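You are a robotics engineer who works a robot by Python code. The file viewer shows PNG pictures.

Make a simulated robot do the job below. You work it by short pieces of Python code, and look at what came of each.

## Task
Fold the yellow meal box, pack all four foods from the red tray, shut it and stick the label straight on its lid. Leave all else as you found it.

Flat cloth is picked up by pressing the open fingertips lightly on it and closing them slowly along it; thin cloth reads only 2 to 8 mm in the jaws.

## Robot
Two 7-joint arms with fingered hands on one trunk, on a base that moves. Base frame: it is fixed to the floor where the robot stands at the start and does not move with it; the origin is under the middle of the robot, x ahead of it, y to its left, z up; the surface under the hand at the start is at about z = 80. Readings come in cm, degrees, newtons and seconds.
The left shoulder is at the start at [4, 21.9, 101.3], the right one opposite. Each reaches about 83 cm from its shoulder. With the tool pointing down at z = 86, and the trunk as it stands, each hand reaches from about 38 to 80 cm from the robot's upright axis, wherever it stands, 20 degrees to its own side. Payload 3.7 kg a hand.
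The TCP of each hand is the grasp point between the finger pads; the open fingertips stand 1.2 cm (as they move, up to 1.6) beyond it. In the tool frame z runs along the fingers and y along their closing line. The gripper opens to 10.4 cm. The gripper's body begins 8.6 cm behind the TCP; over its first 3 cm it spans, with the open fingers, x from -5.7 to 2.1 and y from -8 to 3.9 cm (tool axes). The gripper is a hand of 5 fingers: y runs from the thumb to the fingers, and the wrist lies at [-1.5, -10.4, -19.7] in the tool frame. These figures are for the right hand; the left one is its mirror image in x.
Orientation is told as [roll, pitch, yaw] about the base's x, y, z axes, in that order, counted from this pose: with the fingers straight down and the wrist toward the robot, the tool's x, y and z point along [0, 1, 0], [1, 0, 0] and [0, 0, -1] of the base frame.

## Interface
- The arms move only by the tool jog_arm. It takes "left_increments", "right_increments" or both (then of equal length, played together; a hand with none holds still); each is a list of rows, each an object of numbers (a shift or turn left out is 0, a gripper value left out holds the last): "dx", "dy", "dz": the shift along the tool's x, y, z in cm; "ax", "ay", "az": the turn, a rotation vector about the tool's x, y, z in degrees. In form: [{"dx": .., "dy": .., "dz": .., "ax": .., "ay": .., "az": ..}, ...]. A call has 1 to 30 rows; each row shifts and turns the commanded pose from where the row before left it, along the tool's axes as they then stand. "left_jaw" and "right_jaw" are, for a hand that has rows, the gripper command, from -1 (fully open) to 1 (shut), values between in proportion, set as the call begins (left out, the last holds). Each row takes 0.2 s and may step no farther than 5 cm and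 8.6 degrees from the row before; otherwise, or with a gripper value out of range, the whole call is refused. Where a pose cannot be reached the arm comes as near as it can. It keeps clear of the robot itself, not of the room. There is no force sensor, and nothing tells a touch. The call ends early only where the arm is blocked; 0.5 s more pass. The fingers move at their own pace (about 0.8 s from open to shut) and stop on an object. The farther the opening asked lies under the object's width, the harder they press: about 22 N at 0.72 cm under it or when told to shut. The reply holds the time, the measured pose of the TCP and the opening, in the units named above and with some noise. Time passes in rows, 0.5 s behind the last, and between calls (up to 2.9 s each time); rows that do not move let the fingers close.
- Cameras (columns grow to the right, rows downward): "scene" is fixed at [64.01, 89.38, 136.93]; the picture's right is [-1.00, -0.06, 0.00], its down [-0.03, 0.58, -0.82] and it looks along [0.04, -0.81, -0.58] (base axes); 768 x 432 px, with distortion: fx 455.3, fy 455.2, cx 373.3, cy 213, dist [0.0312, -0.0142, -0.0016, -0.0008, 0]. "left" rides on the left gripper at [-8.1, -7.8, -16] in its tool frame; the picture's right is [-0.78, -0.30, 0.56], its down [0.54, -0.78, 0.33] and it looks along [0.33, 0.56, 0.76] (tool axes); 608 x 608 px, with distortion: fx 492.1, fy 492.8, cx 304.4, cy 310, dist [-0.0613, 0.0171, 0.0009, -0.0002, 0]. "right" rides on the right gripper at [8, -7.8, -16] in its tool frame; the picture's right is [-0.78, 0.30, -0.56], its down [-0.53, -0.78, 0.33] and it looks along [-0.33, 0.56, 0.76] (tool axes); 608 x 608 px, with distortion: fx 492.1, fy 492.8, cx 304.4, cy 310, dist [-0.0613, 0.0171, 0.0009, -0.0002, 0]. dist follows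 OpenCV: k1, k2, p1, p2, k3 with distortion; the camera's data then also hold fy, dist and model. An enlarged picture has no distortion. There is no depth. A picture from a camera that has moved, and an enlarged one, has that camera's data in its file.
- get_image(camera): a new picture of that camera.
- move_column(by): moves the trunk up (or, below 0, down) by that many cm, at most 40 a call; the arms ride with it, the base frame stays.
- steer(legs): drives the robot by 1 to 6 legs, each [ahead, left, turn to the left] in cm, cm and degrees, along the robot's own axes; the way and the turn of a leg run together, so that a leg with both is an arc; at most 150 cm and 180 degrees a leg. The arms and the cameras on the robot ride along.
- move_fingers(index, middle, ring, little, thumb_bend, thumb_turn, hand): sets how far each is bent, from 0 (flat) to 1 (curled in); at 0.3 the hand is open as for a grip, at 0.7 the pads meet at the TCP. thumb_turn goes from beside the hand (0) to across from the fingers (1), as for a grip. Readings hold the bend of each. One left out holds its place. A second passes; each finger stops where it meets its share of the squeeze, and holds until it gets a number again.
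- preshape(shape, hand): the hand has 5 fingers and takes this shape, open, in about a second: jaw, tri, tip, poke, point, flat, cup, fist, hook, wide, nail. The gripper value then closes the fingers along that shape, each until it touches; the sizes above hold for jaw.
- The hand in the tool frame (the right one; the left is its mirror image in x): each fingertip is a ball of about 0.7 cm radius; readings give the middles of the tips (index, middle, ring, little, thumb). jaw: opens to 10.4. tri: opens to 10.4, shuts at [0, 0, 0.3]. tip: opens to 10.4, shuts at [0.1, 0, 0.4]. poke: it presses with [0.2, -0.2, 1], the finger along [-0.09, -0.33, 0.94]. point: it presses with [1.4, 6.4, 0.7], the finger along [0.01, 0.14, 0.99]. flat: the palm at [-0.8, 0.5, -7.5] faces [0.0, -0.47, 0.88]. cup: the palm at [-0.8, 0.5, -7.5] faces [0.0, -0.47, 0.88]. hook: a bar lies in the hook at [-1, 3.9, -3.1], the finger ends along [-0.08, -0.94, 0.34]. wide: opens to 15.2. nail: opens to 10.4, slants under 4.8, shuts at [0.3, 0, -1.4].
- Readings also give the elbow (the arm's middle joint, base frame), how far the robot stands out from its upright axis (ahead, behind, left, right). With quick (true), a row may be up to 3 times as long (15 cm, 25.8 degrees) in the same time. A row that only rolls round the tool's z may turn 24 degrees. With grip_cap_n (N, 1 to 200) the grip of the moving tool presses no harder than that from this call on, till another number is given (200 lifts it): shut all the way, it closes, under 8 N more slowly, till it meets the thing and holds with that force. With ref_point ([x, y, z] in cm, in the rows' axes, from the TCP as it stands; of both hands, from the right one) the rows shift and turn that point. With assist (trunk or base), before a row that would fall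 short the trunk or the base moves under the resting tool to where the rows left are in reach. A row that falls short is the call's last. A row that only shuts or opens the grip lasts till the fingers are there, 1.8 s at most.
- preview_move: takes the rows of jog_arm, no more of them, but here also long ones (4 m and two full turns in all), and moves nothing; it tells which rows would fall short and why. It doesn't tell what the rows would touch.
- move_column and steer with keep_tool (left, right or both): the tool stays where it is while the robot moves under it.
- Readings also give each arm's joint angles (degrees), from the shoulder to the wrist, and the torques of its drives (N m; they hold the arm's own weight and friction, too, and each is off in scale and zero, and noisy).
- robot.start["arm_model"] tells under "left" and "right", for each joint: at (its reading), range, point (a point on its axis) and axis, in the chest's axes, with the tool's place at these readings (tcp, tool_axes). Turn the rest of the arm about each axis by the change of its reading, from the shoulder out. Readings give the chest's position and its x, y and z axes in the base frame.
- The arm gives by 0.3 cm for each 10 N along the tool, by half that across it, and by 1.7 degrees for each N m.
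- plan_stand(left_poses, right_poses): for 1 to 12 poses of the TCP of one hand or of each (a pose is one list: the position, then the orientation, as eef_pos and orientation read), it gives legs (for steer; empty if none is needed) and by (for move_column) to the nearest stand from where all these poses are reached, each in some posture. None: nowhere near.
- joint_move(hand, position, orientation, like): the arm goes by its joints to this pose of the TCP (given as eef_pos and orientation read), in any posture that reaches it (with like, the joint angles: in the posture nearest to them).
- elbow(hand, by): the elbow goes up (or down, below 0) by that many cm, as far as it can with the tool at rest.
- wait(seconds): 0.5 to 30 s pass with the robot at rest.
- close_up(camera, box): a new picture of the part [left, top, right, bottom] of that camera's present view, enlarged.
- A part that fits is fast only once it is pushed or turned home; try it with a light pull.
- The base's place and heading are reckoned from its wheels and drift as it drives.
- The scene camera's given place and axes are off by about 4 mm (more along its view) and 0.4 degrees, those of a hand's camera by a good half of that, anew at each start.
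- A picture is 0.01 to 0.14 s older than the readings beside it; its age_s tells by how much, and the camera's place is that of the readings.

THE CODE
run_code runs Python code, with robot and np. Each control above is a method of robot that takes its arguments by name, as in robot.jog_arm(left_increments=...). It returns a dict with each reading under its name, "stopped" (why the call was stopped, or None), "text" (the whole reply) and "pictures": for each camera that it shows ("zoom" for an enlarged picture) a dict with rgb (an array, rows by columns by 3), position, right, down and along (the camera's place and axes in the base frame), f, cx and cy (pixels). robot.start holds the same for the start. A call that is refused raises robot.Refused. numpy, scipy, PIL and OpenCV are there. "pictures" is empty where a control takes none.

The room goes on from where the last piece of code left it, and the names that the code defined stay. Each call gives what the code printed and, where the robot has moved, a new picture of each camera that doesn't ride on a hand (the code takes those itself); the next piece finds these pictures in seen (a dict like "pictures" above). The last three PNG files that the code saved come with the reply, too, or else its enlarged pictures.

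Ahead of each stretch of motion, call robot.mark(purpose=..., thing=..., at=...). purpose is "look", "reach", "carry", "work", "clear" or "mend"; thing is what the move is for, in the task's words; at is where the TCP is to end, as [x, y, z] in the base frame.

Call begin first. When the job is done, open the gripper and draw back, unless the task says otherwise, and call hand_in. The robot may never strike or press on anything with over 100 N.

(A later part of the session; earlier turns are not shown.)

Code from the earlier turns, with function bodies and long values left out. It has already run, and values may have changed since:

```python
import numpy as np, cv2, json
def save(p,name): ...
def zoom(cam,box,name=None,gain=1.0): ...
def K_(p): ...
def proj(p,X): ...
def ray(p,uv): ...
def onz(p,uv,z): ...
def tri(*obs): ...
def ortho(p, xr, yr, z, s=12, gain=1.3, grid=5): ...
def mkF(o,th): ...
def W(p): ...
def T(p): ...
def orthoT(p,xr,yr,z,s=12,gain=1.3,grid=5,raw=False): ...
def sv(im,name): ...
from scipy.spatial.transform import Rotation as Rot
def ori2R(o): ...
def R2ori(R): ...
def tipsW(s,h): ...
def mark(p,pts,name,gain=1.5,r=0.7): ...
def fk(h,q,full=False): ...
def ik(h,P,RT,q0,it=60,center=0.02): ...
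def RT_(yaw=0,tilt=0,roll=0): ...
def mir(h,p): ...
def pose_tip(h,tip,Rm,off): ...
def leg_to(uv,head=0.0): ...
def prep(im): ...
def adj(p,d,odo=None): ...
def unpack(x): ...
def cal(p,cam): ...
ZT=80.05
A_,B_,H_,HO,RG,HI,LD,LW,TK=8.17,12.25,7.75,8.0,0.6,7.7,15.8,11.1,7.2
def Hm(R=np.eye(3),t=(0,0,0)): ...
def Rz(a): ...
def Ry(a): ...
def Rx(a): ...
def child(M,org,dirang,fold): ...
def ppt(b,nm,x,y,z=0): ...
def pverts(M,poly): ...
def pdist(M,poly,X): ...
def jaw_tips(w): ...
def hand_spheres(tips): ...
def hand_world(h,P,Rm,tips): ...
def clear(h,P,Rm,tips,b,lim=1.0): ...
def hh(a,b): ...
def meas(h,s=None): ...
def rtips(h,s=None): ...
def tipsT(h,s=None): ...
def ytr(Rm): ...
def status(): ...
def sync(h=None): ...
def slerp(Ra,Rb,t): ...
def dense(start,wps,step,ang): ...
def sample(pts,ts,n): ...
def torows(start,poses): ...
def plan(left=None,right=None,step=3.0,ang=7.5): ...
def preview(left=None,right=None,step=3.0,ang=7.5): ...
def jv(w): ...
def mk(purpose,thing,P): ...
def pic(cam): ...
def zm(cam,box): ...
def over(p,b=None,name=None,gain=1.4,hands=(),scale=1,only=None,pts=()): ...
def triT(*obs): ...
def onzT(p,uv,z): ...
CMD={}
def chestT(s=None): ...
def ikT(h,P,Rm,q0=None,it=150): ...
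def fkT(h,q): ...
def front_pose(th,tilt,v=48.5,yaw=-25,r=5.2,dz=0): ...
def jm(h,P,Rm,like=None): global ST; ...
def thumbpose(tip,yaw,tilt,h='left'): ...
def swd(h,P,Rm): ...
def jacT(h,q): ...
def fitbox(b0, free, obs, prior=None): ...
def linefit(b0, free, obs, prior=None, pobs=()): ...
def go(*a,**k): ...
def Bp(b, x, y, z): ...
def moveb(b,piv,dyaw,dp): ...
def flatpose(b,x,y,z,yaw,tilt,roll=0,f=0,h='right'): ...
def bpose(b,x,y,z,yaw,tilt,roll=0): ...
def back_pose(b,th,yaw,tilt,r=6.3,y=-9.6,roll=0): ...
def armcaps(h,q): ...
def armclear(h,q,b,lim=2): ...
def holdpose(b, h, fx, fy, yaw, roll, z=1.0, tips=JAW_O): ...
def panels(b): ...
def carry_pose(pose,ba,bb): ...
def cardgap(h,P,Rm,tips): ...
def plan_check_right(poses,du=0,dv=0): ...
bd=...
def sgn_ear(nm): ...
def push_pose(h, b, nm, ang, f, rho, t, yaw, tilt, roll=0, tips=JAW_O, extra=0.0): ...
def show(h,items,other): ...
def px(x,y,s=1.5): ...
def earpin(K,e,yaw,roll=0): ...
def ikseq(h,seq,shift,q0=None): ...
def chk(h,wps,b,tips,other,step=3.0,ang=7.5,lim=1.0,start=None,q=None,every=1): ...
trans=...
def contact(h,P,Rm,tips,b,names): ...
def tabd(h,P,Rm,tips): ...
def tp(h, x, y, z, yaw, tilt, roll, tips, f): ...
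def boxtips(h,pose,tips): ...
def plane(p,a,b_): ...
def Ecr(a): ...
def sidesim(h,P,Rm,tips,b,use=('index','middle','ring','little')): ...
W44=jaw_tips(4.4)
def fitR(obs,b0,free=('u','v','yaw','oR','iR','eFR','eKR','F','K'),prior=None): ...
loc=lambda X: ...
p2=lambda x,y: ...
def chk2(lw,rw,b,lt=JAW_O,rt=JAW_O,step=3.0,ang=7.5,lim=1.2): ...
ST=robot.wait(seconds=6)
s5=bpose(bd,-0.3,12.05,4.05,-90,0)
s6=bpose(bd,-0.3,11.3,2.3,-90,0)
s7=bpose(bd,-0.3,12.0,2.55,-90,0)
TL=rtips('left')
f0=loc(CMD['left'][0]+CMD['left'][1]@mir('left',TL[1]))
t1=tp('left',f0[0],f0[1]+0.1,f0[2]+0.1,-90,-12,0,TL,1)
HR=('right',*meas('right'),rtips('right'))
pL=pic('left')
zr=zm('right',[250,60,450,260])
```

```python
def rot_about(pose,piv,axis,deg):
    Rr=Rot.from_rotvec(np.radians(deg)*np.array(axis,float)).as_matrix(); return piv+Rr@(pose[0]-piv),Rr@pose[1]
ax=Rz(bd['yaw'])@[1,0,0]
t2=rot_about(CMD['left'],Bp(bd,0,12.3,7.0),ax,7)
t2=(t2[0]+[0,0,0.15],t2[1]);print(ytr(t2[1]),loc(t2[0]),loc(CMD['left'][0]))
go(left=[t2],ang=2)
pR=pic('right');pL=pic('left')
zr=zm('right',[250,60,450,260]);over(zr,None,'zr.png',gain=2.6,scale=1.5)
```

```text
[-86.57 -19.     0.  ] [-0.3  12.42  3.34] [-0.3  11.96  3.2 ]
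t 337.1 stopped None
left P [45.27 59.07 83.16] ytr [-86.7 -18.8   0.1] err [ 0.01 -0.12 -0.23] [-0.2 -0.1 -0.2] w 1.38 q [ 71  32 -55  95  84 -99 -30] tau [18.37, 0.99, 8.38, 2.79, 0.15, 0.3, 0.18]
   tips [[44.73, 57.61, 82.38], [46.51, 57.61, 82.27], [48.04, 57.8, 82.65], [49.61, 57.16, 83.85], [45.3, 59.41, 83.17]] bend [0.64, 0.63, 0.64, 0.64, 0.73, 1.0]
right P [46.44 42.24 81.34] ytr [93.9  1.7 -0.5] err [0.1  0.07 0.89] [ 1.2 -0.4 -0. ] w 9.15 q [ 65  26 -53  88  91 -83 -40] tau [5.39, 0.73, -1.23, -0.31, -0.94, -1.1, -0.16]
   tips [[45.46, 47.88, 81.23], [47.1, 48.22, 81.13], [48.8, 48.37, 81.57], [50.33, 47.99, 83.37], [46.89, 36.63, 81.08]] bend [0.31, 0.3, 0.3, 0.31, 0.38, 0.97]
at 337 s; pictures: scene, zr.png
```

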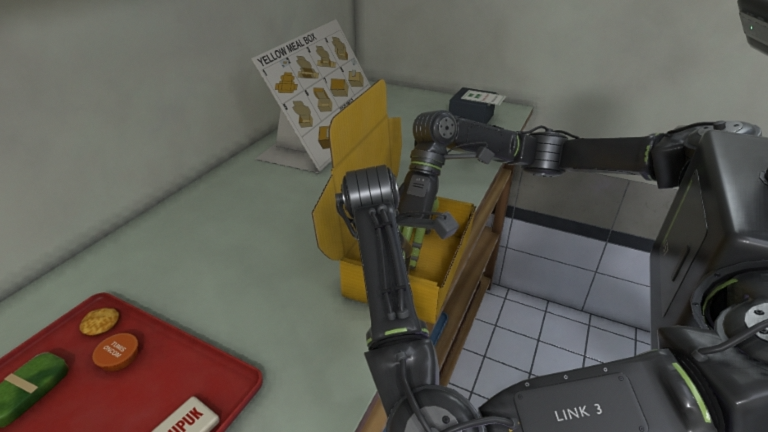

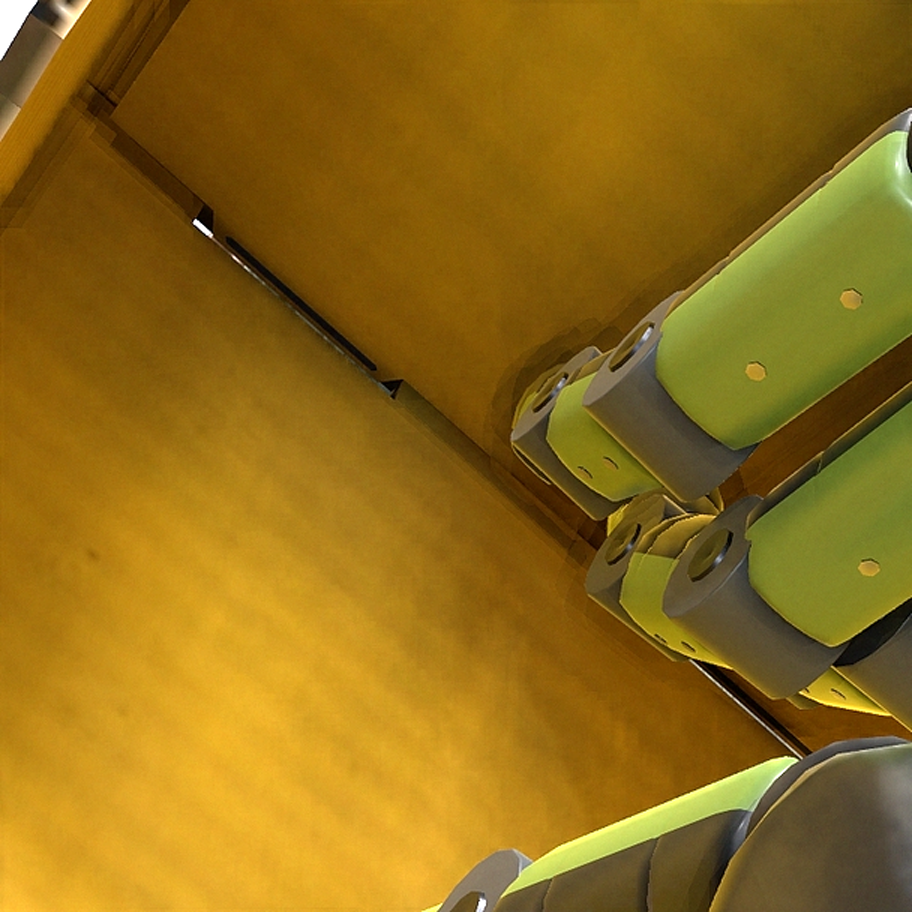

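```python
TL=rtips('left')
lup=bpose(bd,-0.3,11.9,2.85,-90,0)
pr=tp('right',-6.0,11.6,9.3,3,9,0,W44,0)
P0,R0_=CMD['right']
rway=[(P0+[0,0.3,2.5],R0_,1.5),bpose(bd,-1.5,-4,11,80,2),bpose(bd,-6.5,-1,13,48,5),bpose(bd,-10.5,6,13,14,8),(pr[0]+[-0.4,0,1.7],pr[1],2.2)]
chk2([lup],rway,dict(bd,oL=90,iL=180,eFL=90,eKL=90),lt=jaw_tips(0.8),rt=W44,step=3.0,lim=0.8)
S=plan([lup],rway);print(robot.preview_move(**{h+'_increments':torows(CMD[h],S[h]) for h in S})['text'])
```

```text
0 [-0.3 12.4  3.3] 44.4 0.0 {'eFL': ('index_tip', -0.2), 'eKL': ('middle_tip', -0.2), 'oL': ('thumb_p', -0.4), 'iL': ('index_tip', -0.6)} | [-0.2 -4.4  1.9] 0.0 {'floor': ('middle_tip', 0.6), 'table': ('middle_tip', 0.8)} 5.2
1 [-0.3 12.4  3.3] 44.3 0.0 {'eFL': ('index_tip', -0.2), 'eKL': ('middle_tip', -0.2), 'oL': ('thumb_p', -0.4), 'iL': ('index_tip', -0.6)} | [-0.4 -4.3  3.8] 0.0 {} 5.1
2 [-0.3 12.3  3.2] 44.3 0.0 {'eFL': ('index_tip', -0.1), 'eKL': ('middle_tip', -0.1), 'oL': ('thumb_p', -0.3), 'iL': ('index_tip', -0.5)} | [-0.8 -4.2  6.7] 0.0 {} 4.8
3 [-0.3 12.3  3.2] 44.2 0.0 {'eFL': ('index_tip', -0.1), 'eKL': ('middle_tip', -0.1), 'oL': ('thumb_p', -0.3), 'iL': ('index_tip', -0.5)} | [-1.3 -4.1  9.6] 0.0 {} 5.6
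4 [-0.3 12.3  3.2] 44.1 0.0 {'eFL': ('index_tip', -0.0), 'eKL': ('middle_tip', -0.0), 'oL': ('thumb_p', -0.2), 'iL': ('index_tip', -0.4)} | [-2.1 -3.6 11.2] 0.0 {} 5.9
5 [-0.3 12.2  3.2] 44.1 0.0 {'eFL': ('index_tip', 0.0), 'eKL': ('middle_tip', 0.0), 'oL': ('thumb_p', -0.2), 'iL': ('index_tip', -0.4)} | [-3.2 -3.  11.7] 0.0 {} 5.9
6 [-0.3 12.2  3.1] 44.0 0.0 {'eFL': ('index_tip', 0.1), 'eKL': ('middle_tip', 0.1), 'oL': ('thumb_p', -0.1), 'iL': ('index_tip', -0.3)} | [-4.4 -2.3 12.2] 0.0 {} 5.7
7 [-0.3 12.2  3.1] 44.0 0.0 {'eFL': ('index_tip', 0.1), 'eKL': ('middle_tip', 0.1), 'oL': ('thumb_p', -0.1), 'iL': ('index_tip', -0.3)} | [-5.5 -1.6 12.6] 0.0 {} 5.8
8 [-0.3 12.1  3.1] 43.9 0.0 {'eFL': ('index_tip', 0.1), 'eKL': ('middle_tip', 0.2), 'oL': ('thumb_p', -0.0), 'iL': ('index_tip', -0.3)} | [-6.6 -0.8 13. ] 0.0 {} 5.7
9 [-0.3 12.1  3. ] 43.9 0.0 {'eFL': ('index_tip', 0.2), 'eKL': ('middle_tip', 0.2), 'oL': ('thumb_p', 0.1), 'iL': ('index_tip', -0.2)} | [-7.5  0.7 13. ] 0.0 {} 5.0
10 [-0.3 12.1  3. ] 43.8 0.0 {'eFL': ('index_tip', 0.2), 'eKL': ('middle_tip', 0.2), 'oL': ('thumb_p', 0.1), 'iL': ('index_tip', -0.2)} | [-8.4  2.2 13. ] 0.0 {} 4.5
11 [-0.3 12.   3. ] 43.8 0.0 {'eFL': ('index_tip', 0.3), 'eKL': ('middle_tip', 0.3), 'oL': ('thumb_m', 0.1), 'iL': ('index_tip', -0.1)} | [-9.2  3.8 13. ] 0.0 {} 4.3
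12 [-0.3 12.   2.9] 43.8 0.0 {'eFL': ('index_tip', 0.3), 'eKL': ('middle_tip', 0.3), 'oL': ('thumb_m', 0.1), 'iL': ('index_tip', -0.1)} | [-10.1   5.3  13. ] 0.0 {} 4.3
13 [-0.3 12.   2.9] 43.7 0.0 {'eFL': ('thumb_tip', 0.3), 'eKL': ('middle_tip', 0.4), 'oL': ('thumb_tip', 0.1), 'iL': ('index_tip', -0.0)} | [-10.2   7.   12.6] 0.0 {} 3.9
14 [-0.3 11.9  2.9] 43.7 0.0 {'eFL': ('thumb_tip', 0.3), 'eKL': ('middle_tip', 0.4), 'oL': ('thumb_tip', 0.0), 'iL': ('index_tip', 0.0)} | [-9.8  8.9 11.7] 0.0 {} 2.8
15 [-0.3 11.9  2.8] 43.7 0.0 {'eFL': ('thumb_tip', 0.2), 'eKL': ('thumb_tip', 0.4), 'oL': ('thumb_tip', -0.0), 'iL': ('index_tip', 0.0)} | [-9.3 10.9 10.9] 0.0 {} 1.8
every row is in reach
left fingertips at the last pose, as now bent (base frame): [[63.6, 34.8, 82.6], [65.1, 34.1, 82.6], [66.7, 33.6, 82.9], [68.1, 32.9, 84.2], [64.8, 36.4, 82.8]]
right fingertips at the last pose, as now bent (base frame): [[61.7, 37.1, 91.4], [61.4, 35.4, 91.3], [60.9, 33.8, 91.7], [59.9, 32.5, 93.4], [50.9, 39.8, 89.8]]
at 339 s; pictures: scene
```

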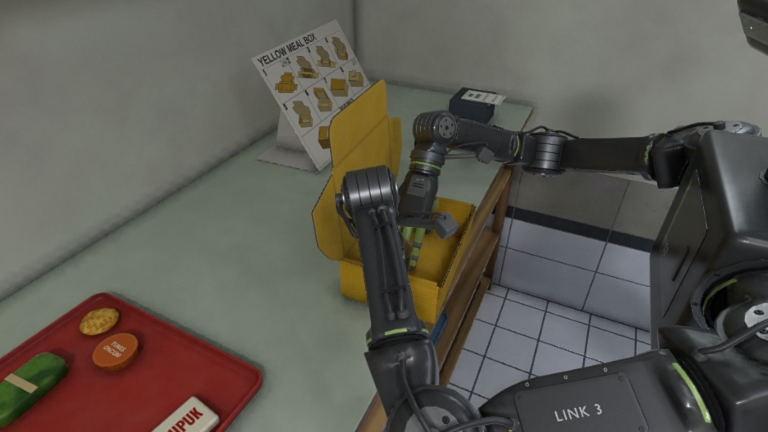

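```python
mk('work','yellow meal box: left inner wall',lup[0])
go(left=[lup],ang=5,quiet=True)
print(ST['left_gripper_width'],meas('left')[0]-CMD['left'][0])
bn=dict(bd,u=52.3,v=47.0,yaw=1.0,oL=90,iL=180,eFL=90,eKL=90)
def tpb(b,h,x,y,z,yaw,tilt,roll,tips,f):
    Rm=RT_(b['yaw']+yaw,tilt,roll); return Bp(b,x,y,z)-Rm@mir(h,tips[f]),Rm
pr=tpb(bn,'right',-6.0,11.6,9.3,3,9,0,W44,0)
P0,R0_=CMD['right']
rway=[(P0+[0,0.3,2.5],R0_,1.5),bpose(bd,-1.0,-4,11,80,2),bpose(bd,-4,-1,13,46,5),bpose(bn,-11,6,13,14,8),(pr[0]+[-0.6,0,1.9],pr[1],2.2)]
lfin=carry_pose(lup,bd,bn)
lway=[(lup[0]+[0,0,0.05],lup[1],0.0125),(*lfin,0.8),(lfin[0]-[0,0,0.05],lfin[1],0.0125)]
S=plan(lway,rway)
print([hh(('left',*l,jaw_tips(0.8)),('right',*r,W44))[0] for l,r in zip(S['left'],S['right'])])
print([round(l[0][0],1) for l in S['left']],[round(r[0][2]-ZT,1) for r in S['right']])
mk('carry','yellow meal box',lfin[0])
go(left=lway,right=rway,rj=jv(4.4))
pR=pic('right');pL=pic('left');pS=pic('scene')
over(pR,bn,'r.png',scale=1.5,only=['oL','iL','floor','F']);over(pL,bn,'l.png',scale=1.5,only=['oL','iL','floor','F','iR'])
zr=zm('right',[180,330,300,450]);over(zr,None,'zr.png',gain=2.0,scale=1.5)
```

```text
1.12 [-0.12  0.4  -0.22]
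[5.9, 6.0, 6.3, 6.6, 7.1, 6.9, 6.8, 6.7, 6.9, 6.6, 6.1, 5.8, 5.6, 5.1, 4.2, 3.1, 2.0]
[np.float64(45.3), np.float64(45.3), np.float64(45.3), np.float64(45.3), np.float64(45.9), np.float64(46.6), np.float64(47.4), np.float64(48.2), np.float64(48.9), np.float64(49.7), np.float64(50.4), np.float64(51.2), np.float64(51.8), np.float64(51.8), np.float64(51.8), np.float64(51.8), np.float64(51.8)] [np.float64(1.8), np.float64(3.5), np.float64(6.3), np.float64(9.1), np.float64(11.1), np.float64(11.6), np.float64(12.0), np.float64(12.4), np.float64(12.8), np.float64(13.0), np.float64(13.0), np.float64(13.0), np.float64(13.0), np.float64(13.0), np.float64(12.5), np.float64(11.8), np.float64(11.1)]
t 344.8 stopped None
left P [51.92 58.88 82.76] ytr [-89.    0.3   0. ] err [ 0.13 -0.02 -0.09] [-0.3 -0.  -0. ] w 1.12 q [ 68  30 -48  76  92 -90 -50] tau [15.81, 1.51, 6.52, 3.32, 0.59, 0.56, 0.07]
   tips [[51.24, 57.28, 82.49], [53.03, 57.22, 82.44], [54.59, 57.43, 82.9], [56.18, 57.14, 84.11], [51.81, 59.1, 82.64]] bend [0.63, 0.64, 0.65, 0.64, 0.72, 1.0]
right P [42.77 57.76 90.86] ytr [ 4.1  8.8 -0.3] err [ 0.13  0.07 -0.29] [-0.3  0.2  0.1] w 4.39 q [  96   -1  -81  101   52 -102   91] tau [10.42, 1.29, 6.36, -0.87, -0.78, -0.34, -0.11]
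   tips [[45.68, 58.64, 90.92], [45.81, 56.81, 91.01], [45.97, 55.16, 91.19], [46.06, 53.82, 92.58], [39.91, 57.54, 90.03]] bend [0.53, 0.54, 0.53, 0.53, 0.53, 1.0]
at 345 s; pictures: scene, r.png, l.png, zr.png
```

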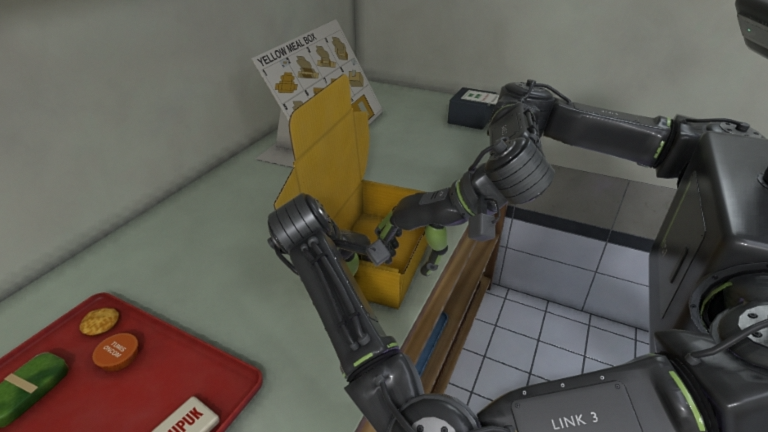

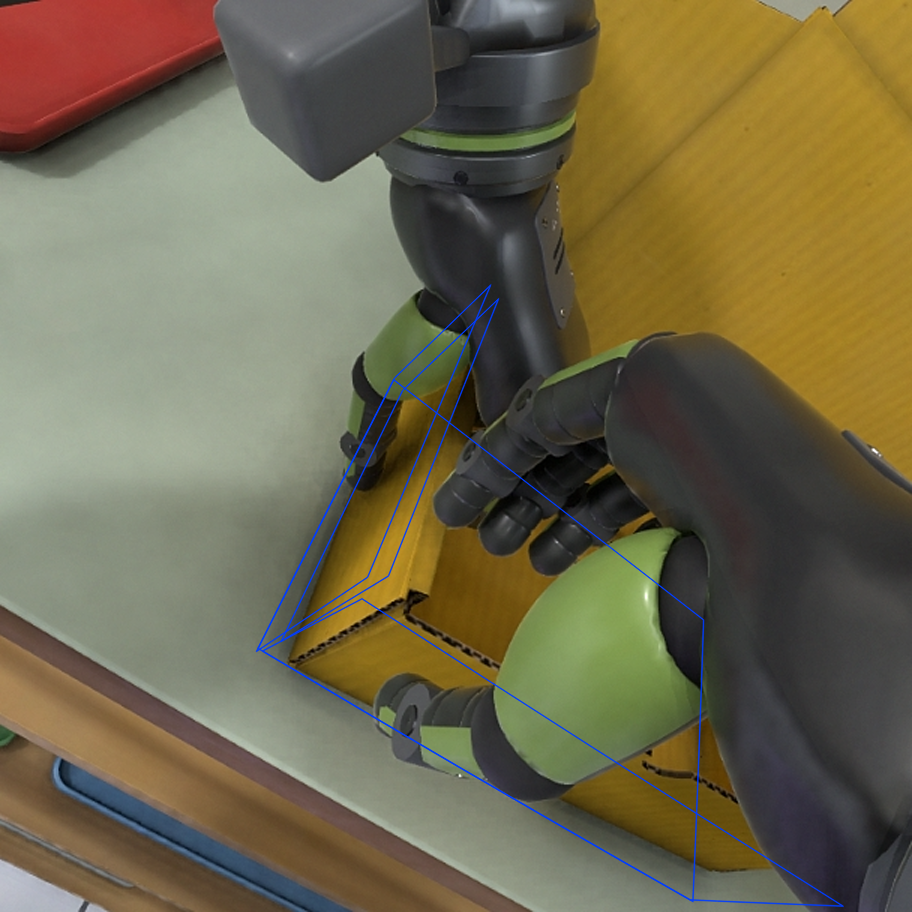

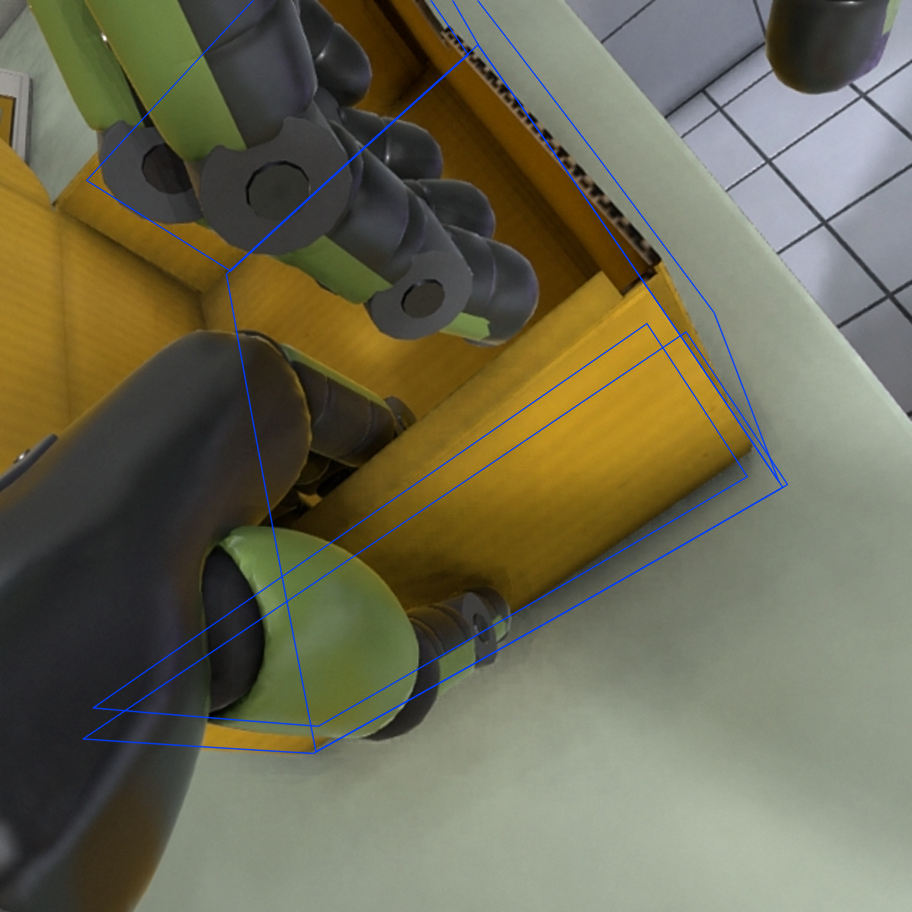

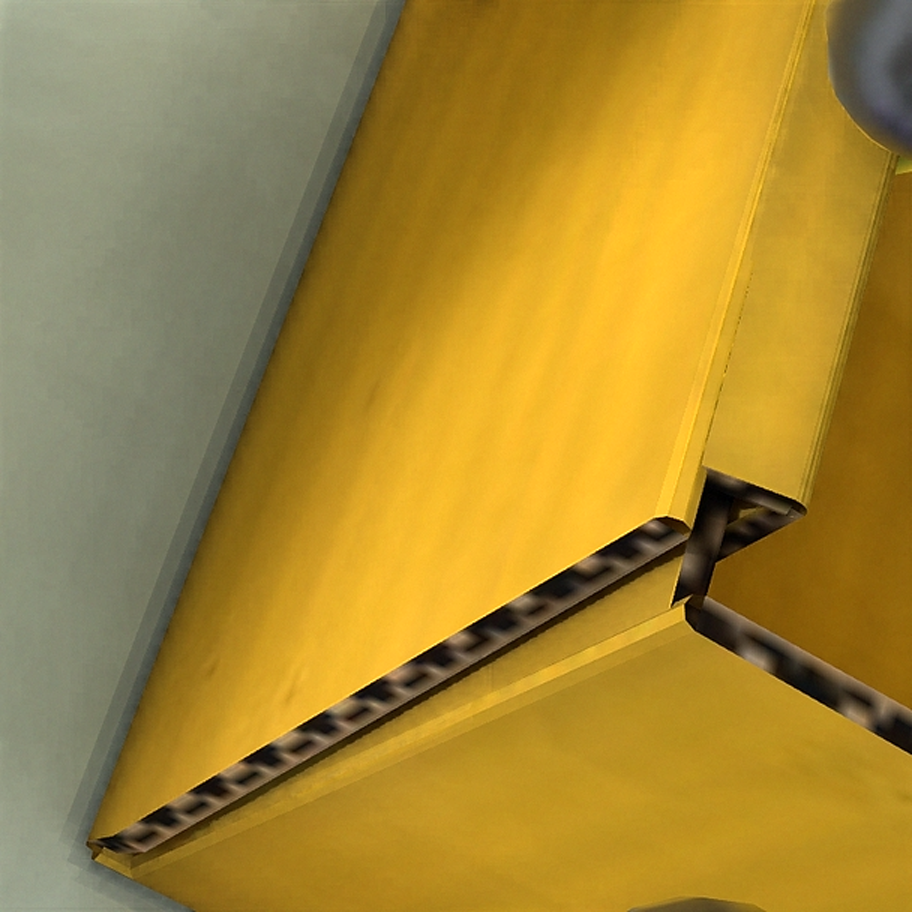

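```python
obs=[(zr,'oL',0,8.3,px(95,846)),(zr,'oL',HO,8.3,px(675,527)),(zr,'F',H_,-12.05,px(697,610)),(pL,'oL',0,8.3,px(751,447)),(pL,'oL',HO,8.3,px(644,282)),(pL,'F',H_,-12.05,px(657,265)),(pL,'K',H_,-12.05,px(55,205)),(pL,'floor',8.07,-11.55,px(203,294)),(pR,'F',0,12.05,px(712,869)),(pR,'L',LD,11.1,px(823,10)),(pS,'oL',0,8.3,(398,308))]
b2=fitbox(dict(bn,F=87,K=90),['u','v','z','yaw','roll','pitch','F','L'],obs,prior={'z':0.5,'roll':3,'pitch':3})
print(b2['z']-ZT)
Xi,e1=triT((zr,px(805,511)),(pL,px(601,270)));Xo,e2=triT((zr,px(705,467)),(pL,px(623,296)))
print(Xi,e1,Xo,e2)
bd.update(b2)
print(loc(Xi),loc(Xo),boxtips('right',meas('right'),rtips('right')),boxtips('left',meas('left'),rtips('left')))
over(pR,bd,'r.png',scale=1.5,only=['oL','iL','floor','F','L']);over(pL,bd,'l.png',scale=1.5,only=['oL','iL','floor','F','iR','K'])
over(pS,bd,'s.png',scale=2)
```

```text
{'u': 53.32, 'v': 46.21, 'z': 80.35, 'yaw': 4.93, 'roll': -0.18, 'pitch': -0.51, 'F': 86.09, 'L': -4.02} res cm [0.11 0.13 0.13 0.08 0.06 0.06 0.12 0.18 0.04 0.02 0.08]
0.2964116033665931
[44.42 57.01 88.24] [0.02, 0.02] [44.34 57.7  88.11] [0.0, 0.0]
[-7.94 11.52  8.19] [-7.95 12.21  8.06] [[-6.5, 13.0, 10.9], [-6.6, 11.2, 11.0], [-6.5, 9.5, 11.1], [-6.6, 8.2, 12.5], [-12.4, 12.4, 10.0]] [[-1.1, 11.2, 2.4], [0.7, 11.0, 2.4], [2.2, 11.1, 2.8], [3.8, 10.6, 4.1], [-0.4, 13.0, 2.6]]
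at 345 s; pictures: r.png, l.png, s.png
```

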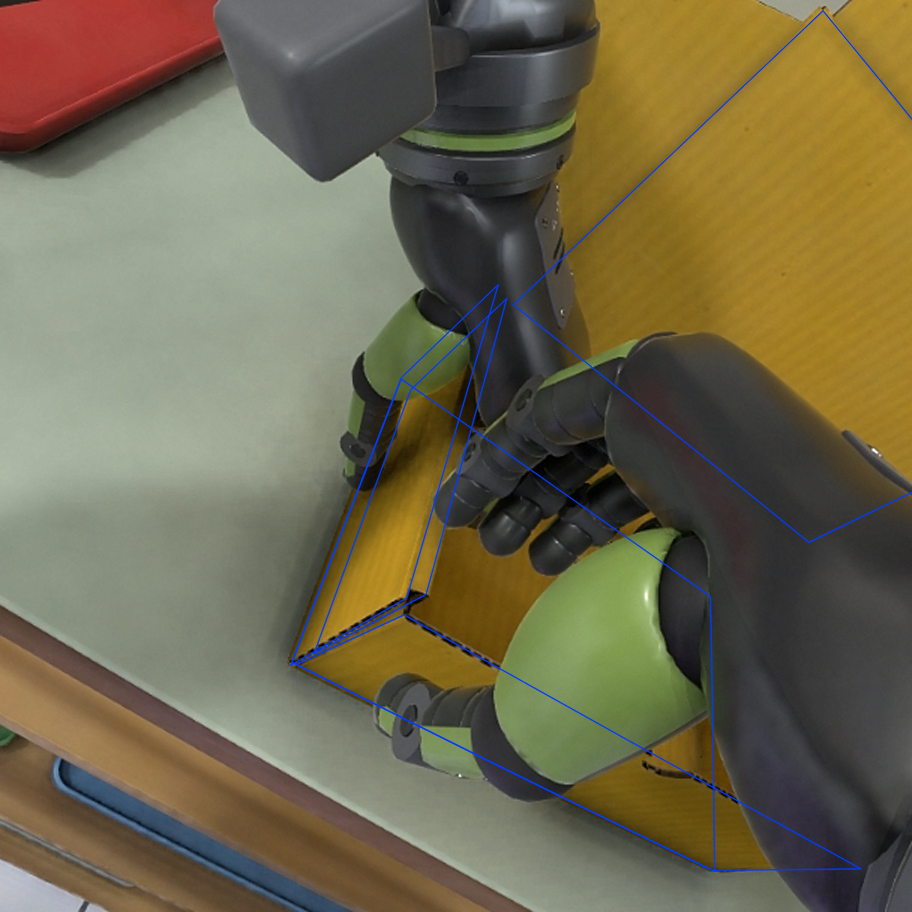

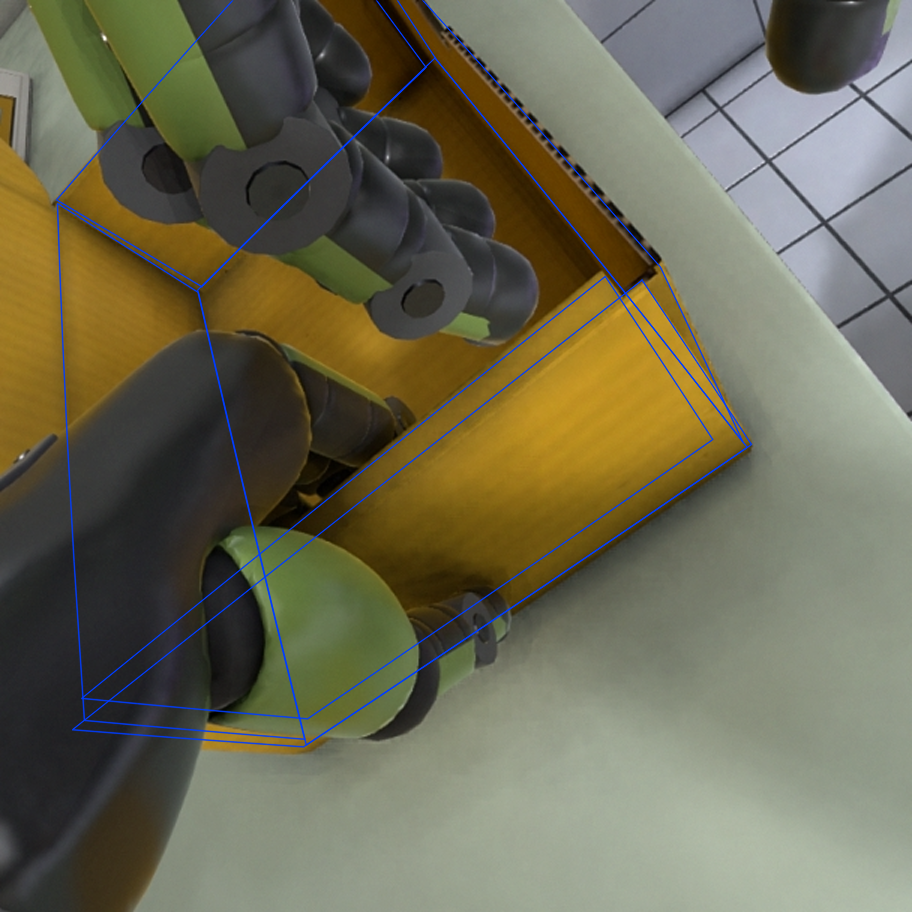

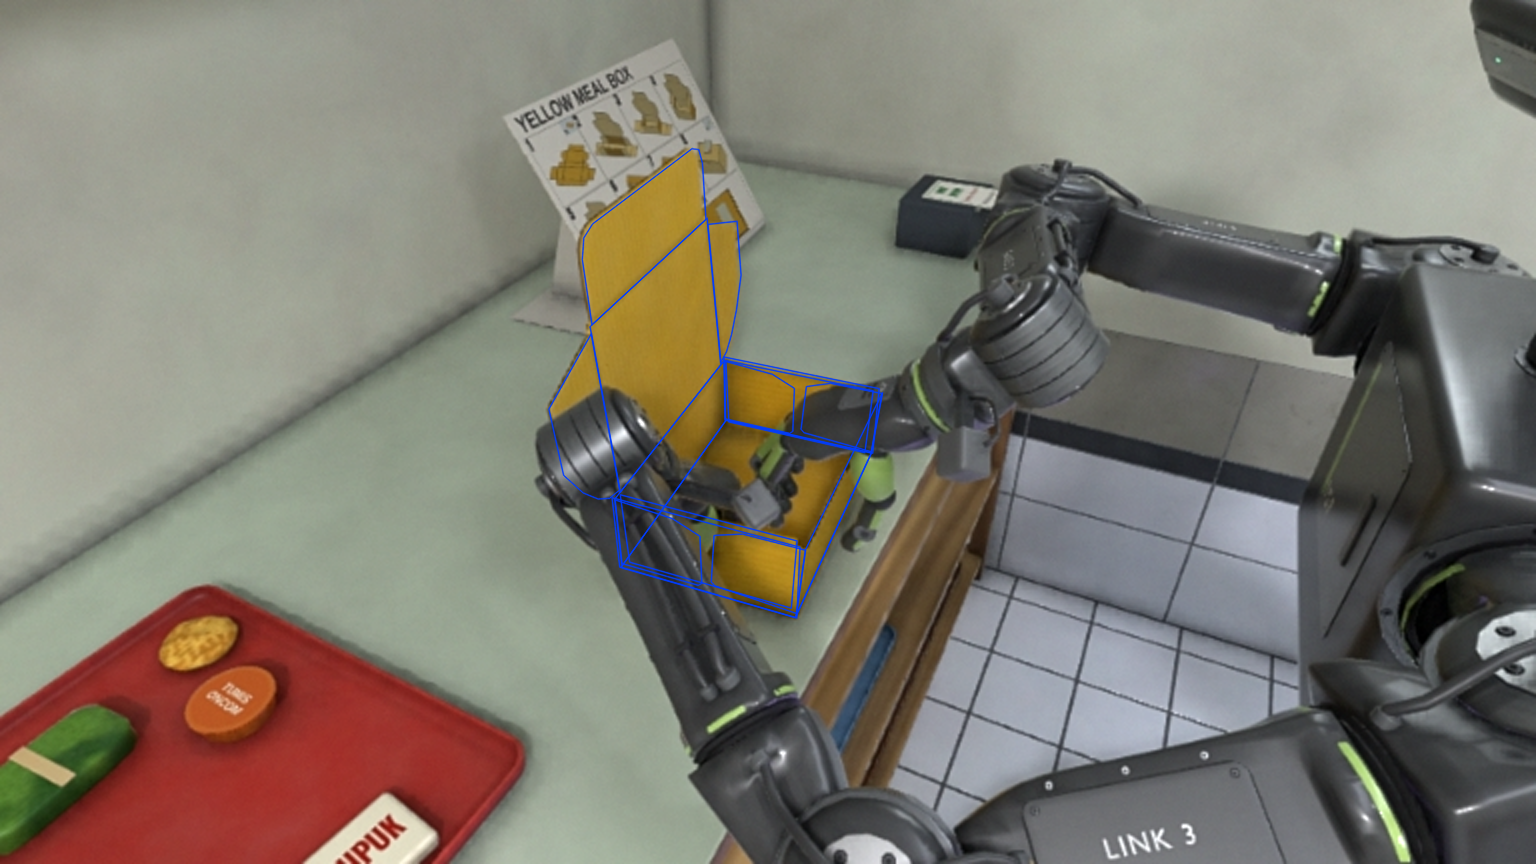

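```python
bd.update(z=ZT+0.1,roll=0,pitch=0)
pr=tp('right',-5.9,11.6,9.15,1.5,8,0,W44,0)
print(hh(('left',*meas('left'),rtips('left')),('right',*pr,W44)))
mk('work','yellow meal box: left wall top',pr[0]-[0,0,0.3])
go(right=[(pr[0]+[0,0,0.6],pr[1],0.9)],quiet=True)
print(boxtips('right',meas('right'),rtips('right')))
Pl,Rl=CMD['left']
go(right=[(pr[0]-[0,0,2.3],pr[1],0.45)],left=[(Pl-[0,0,0.8],Rl)],quiet=True)
print(meas('right')[0]-CMD['right'][0],boxtips('right',meas('right'),rtips('right')),meas('left')[0]-CMD['left'][0])
zr=zm('right',[220,290,340,410]);over(zr,None,'zr.png',gain=2.0,scale=1.5)
pL=pic('left');over(pL,None,'l.png',scale=1.5)
```

```text
(0.8, 'palm', 'middle_m')
[[-5.6, 11.7, 9.3], [-5.5, 9.9, 9.4], [-5.4, 8.3, 9.6], [-5.4, 6.9, 11.0], [-11.4, 10.9, 8.5]]
[0.15 0.16 1.71] [[-5.7, 11.8, 8.7], [-5.6, 10.0, 8.8], [-5.6, 8.3, 8.9], [-5.6, 6.9, 10.3], [-11.5, 11.0, 7.6]] [0.03 0.12 0.56]
at 348 s; pictures: scene, zr.png, l.png
```

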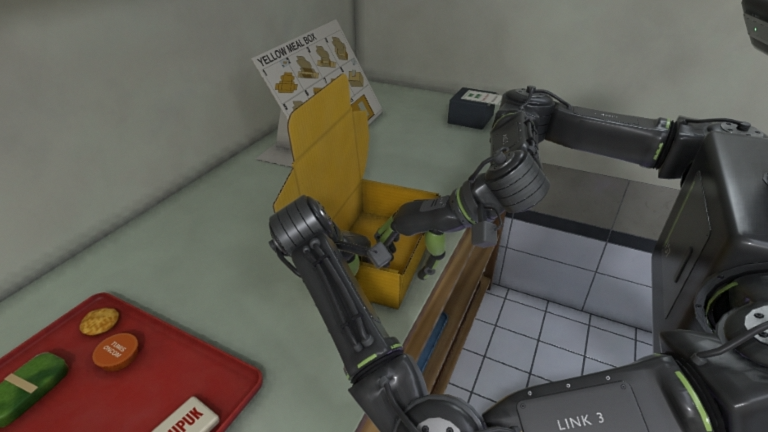

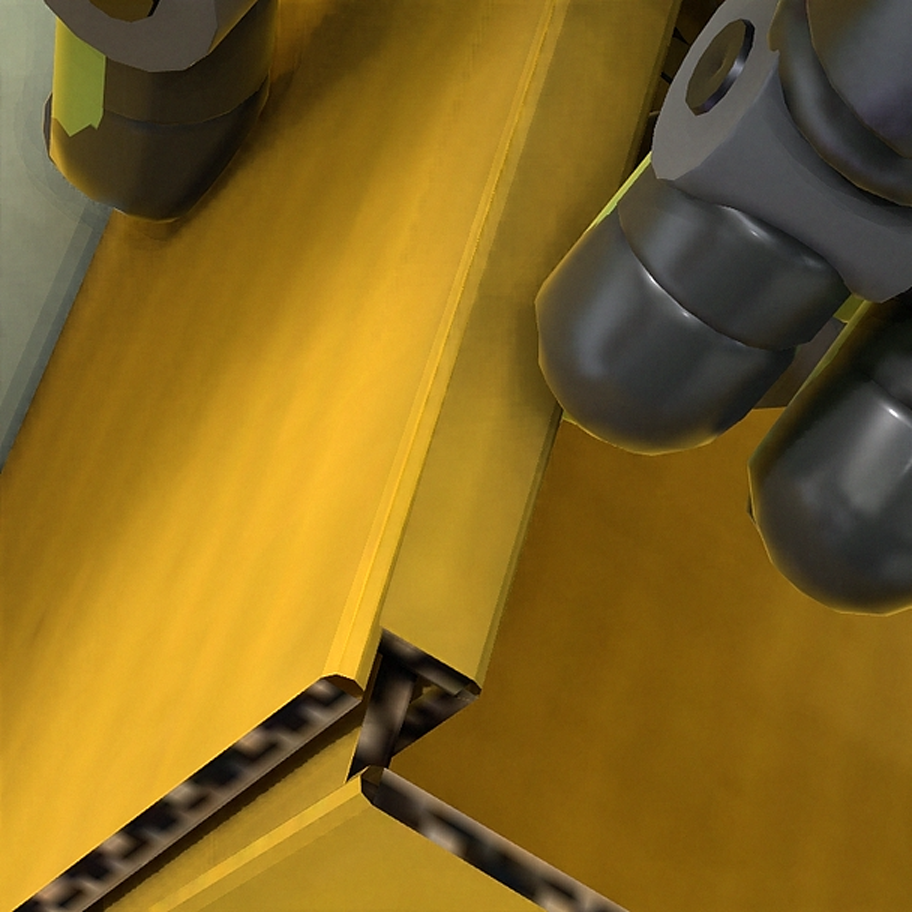

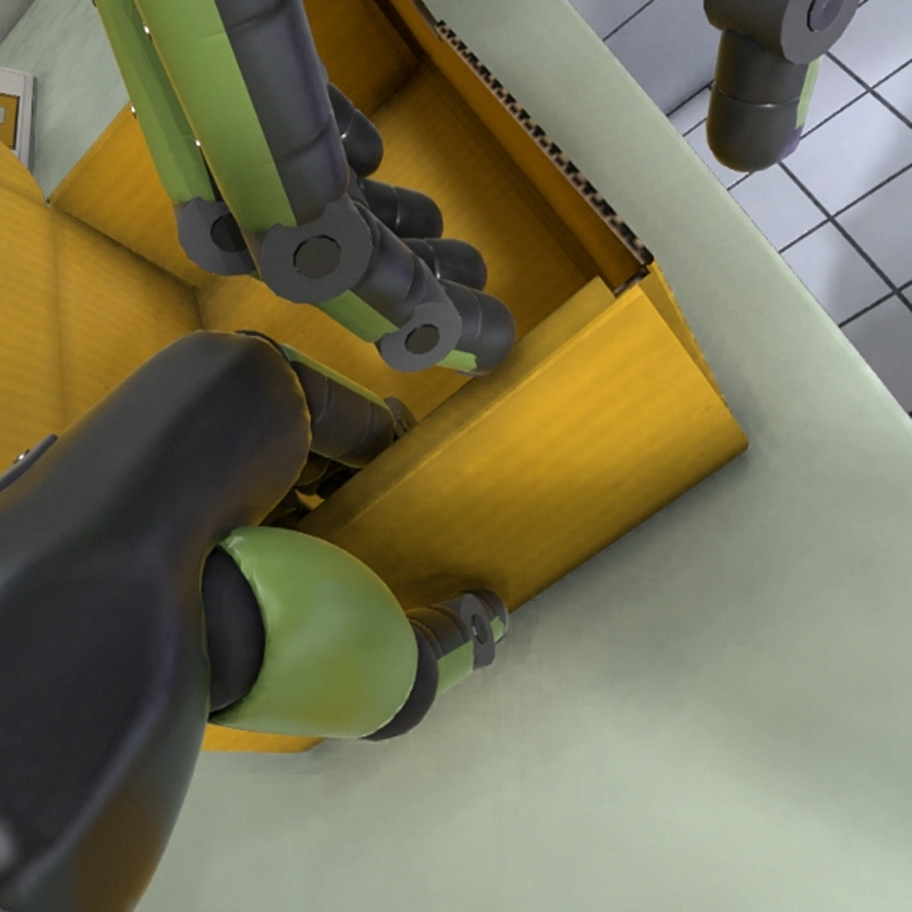

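```python
z1=zm('scene',[0,285,270,432]);over(z1,None,'z1.png',gain=1.3,scale=2)
pR=pic('right');over(pR,None,'r.png',scale=1.5)
import glob
print(sorted(glob.glob('*'))[-30:])
```

```text
['a.png', 'b.png', 'c.png', 'l.png', 'l0.png', 'lib.py', 'now.json', 'o.png', 'o1.png', 'o2.png', 'o3.png', 'pics', 'printed.txt', 'r.png', 'r0.png', 's.png', 'z.png', 'z1.png', 'z2.png', 'z3.png', 'zl.png', 'zr.png']
at 348 s; pictures: z1.png, r.png
```

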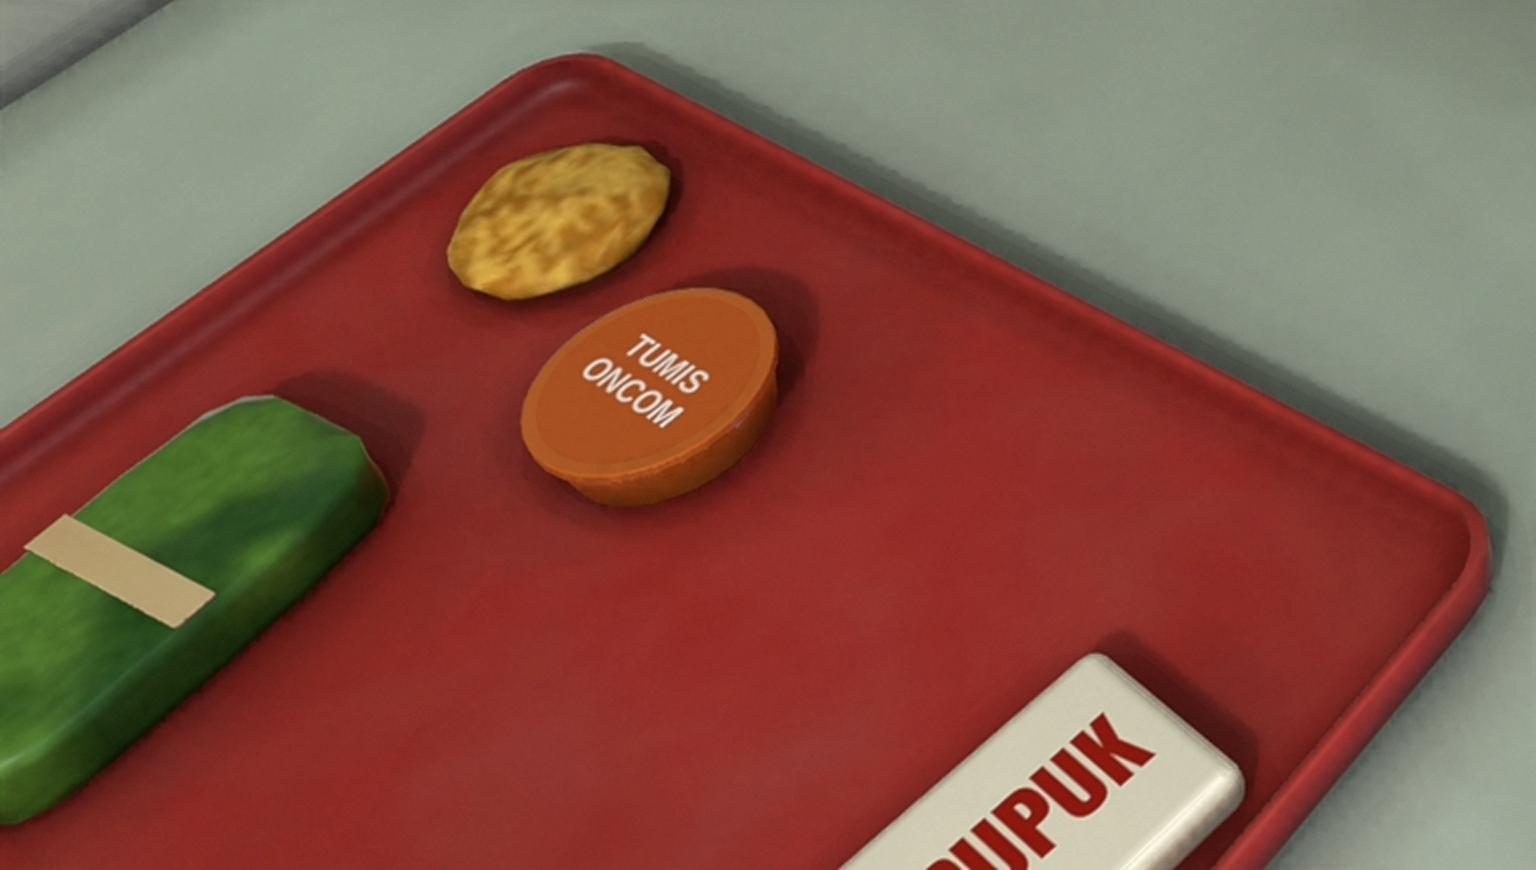

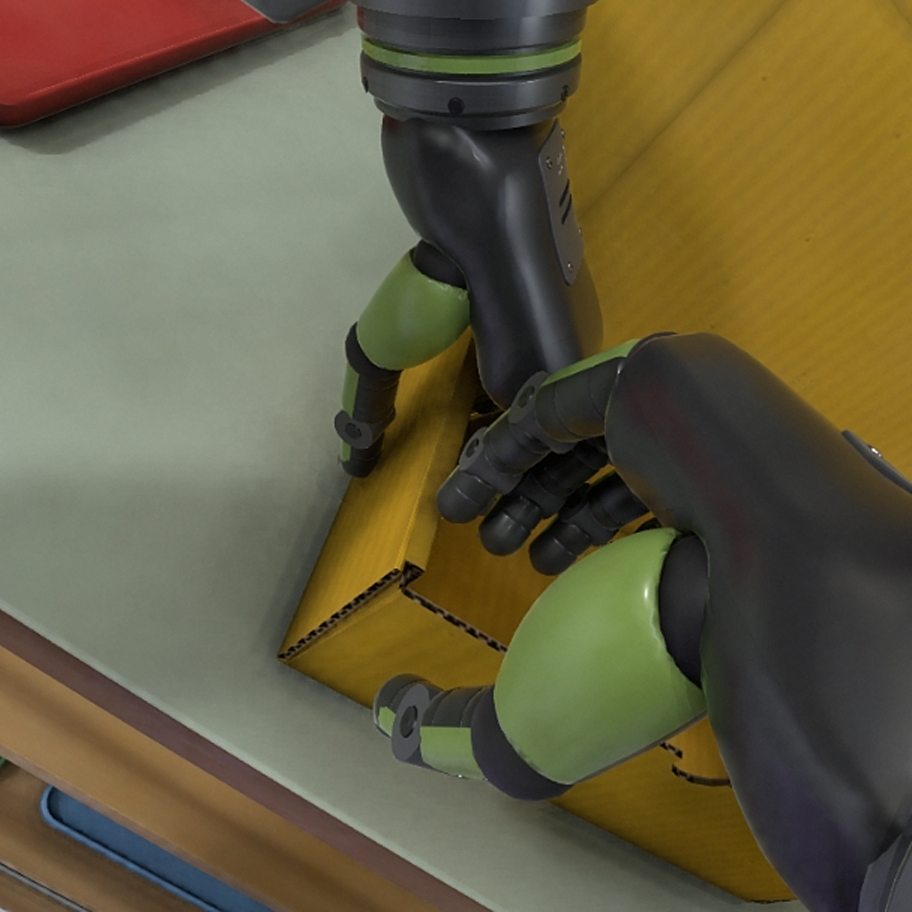

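```python
def campose(h,P,Rm):
    c=np.array([8,-7.8,-16]) if h=='right' else np.array([-8.1,-7.8,-16])
    ax=np.array([[-0.78,0.30,-0.56],[-0.53,-0.78,0.33],[-0.33,0.56,0.76]]) if h=='right' else np.array([[-0.78,-0.30,0.56],[0.54,-0.78,0.33],[0.33,0.56,0.76]])
    return P+Rm@c,ax@Rm.T
c,axs=campose('right',*trans[-1])
for uv in [(150,440),(120,530),(100,280)]:
    x,y=px(*uv);d=np.array([(x-304.4)/492,(y-310)/492.8,1])@axs
    print([np.round(c+d*(z-c[2])/d[2],1).tolist() for z in (15,25,35)])
c,axs=campose('left',*t1)
for uv in [(852,250),(860,350)]:
    x,y=px(*uv);d=np.array([(x-304.4)/492,(y-310)/492.8,1])@axs
    print('L',[np.round(c+d*(z-c[2])/d[2],1).tolist() for z in (15,25,35)])
for nm,uv,z in [('fritter',(560,220),82),('cup top',(650,380),83.3),('leaf band',(120,570),84),('leaf end',(300,420),84),('kerupuk c1',(1095,655),82.7),('kerupuk c2',(1240,770),82.7),('tray c',(585,55),82),('tray c2',(1485,520),82)]:
    print(nm,np.round(onzT(z1,p2(*uv),z),1))
print(T(np.r_[ST['robot x, y, heading'][:2],0]),ST['robot x, y, heading'])
```

```text
[[24.6, 55.7, 15.0], [23.7, 51.7, 25.0], [22.9, 47.7, 35.0]]
[[24.6, 44.8, 15.0], [23.7, 42.1, 25.0], [22.9, 39.4, 35.0]]
[[13.9, 72.5, 15.0], [14.3, 66.5, 25.0], [14.7, 60.6, 35.0]]
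L [[19.4, 28.5, 15.0], [21.5, 32.5, 25.0], [23.5, 36.5, 35.0]]
L [[24.3, 38.8, 15.0], [25.8, 41.5, 25.0], [27.3, 44.3, 35.0]]
fritter [84.4 82.  82. ]
cup top [76.3 85.1 83.3]
leaf band [82.1 94.5 84. ]
leaf end [82.3 90.  84. ]
kerupuk c1 [61.1 85.8 82.7]
kerupuk c2 [56.2 86.5 82.7]
tray c [89.3 77.3 82. ]
tray c2 [55.7 78.6 82. ]
[-1.15 45.7   0.  ] [16.95, 42.46, -23.4]
at 348 s; pictures: none, as the robot has not moved
```

```python
Pl,Rl=CMD['left']
mk('clear','yellow meal box: left side wall',pr[0]+[-2,-4,3.5])
go(right=[(pr[0]+[0,0,0.4],pr[1],1.3),(pr[0]+[-2,-4,3.5],pr[1])],left=[(Pl+[0,0,0.55],Rl)],quiet=True)
go(left=[(Pl+[0,-0.6,0.9],Rl,0.3)],lj=jv(4.4))
pR=pic('right');pL=pic('left')
over(pR,bd,'r.png',scale=1.5,only=['floor']);over(pL,bd,'l.png',scale=1.5,only=['floor'])
zr=zm('right',[130,260,330,460]);over(zr,None,'zr.png',gain=2.0,scale=1.5)
```

```text
t 350.6 stopped None
left P [51.73 58.3  82.85] ytr [-88.8  -0.    0. ] err [-0.07  0.01 -0.1 ] [0.  0.  0.2] w 4.41 q [ 68  30 -48  76  92 -90 -49] tau [15.82, 0.58, 5.19, 3.24, 0.42, 0.53, 0.1]
   tips [[51.18, 55.42, 82.49], [52.86, 55.47, 82.5], [54.5, 55.47, 82.84], [56.0, 55.24, 84.2], [51.63, 61.27, 82.54]] bend [0.53, 0.53, 0.53, 0.53, 0.54, 1.0]
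right P [41.72 52.47 92.46] ytr [ 6.3  8.  -0.1] err [ 0.1   0.13 -0.19] [-0.1 -0.  -0.1] w 4.43 q [ 100   10  -81  112   57 -100   91] tau [10.22, 0.88, 6.13, -1.6, -0.76, -0.42, -0.06]
   tips [[44.6, 53.46, 92.48], [44.8, 51.64, 92.57], [45.03, 50.0, 92.74], [45.18, 48.66, 94.12], [38.85, 52.14, 91.67]] bend [0.53, 0.54, 0.53, 0.53, 0.53, 1.0]
at 351 s; pictures: scene, r.png, l.png, zr.png
```

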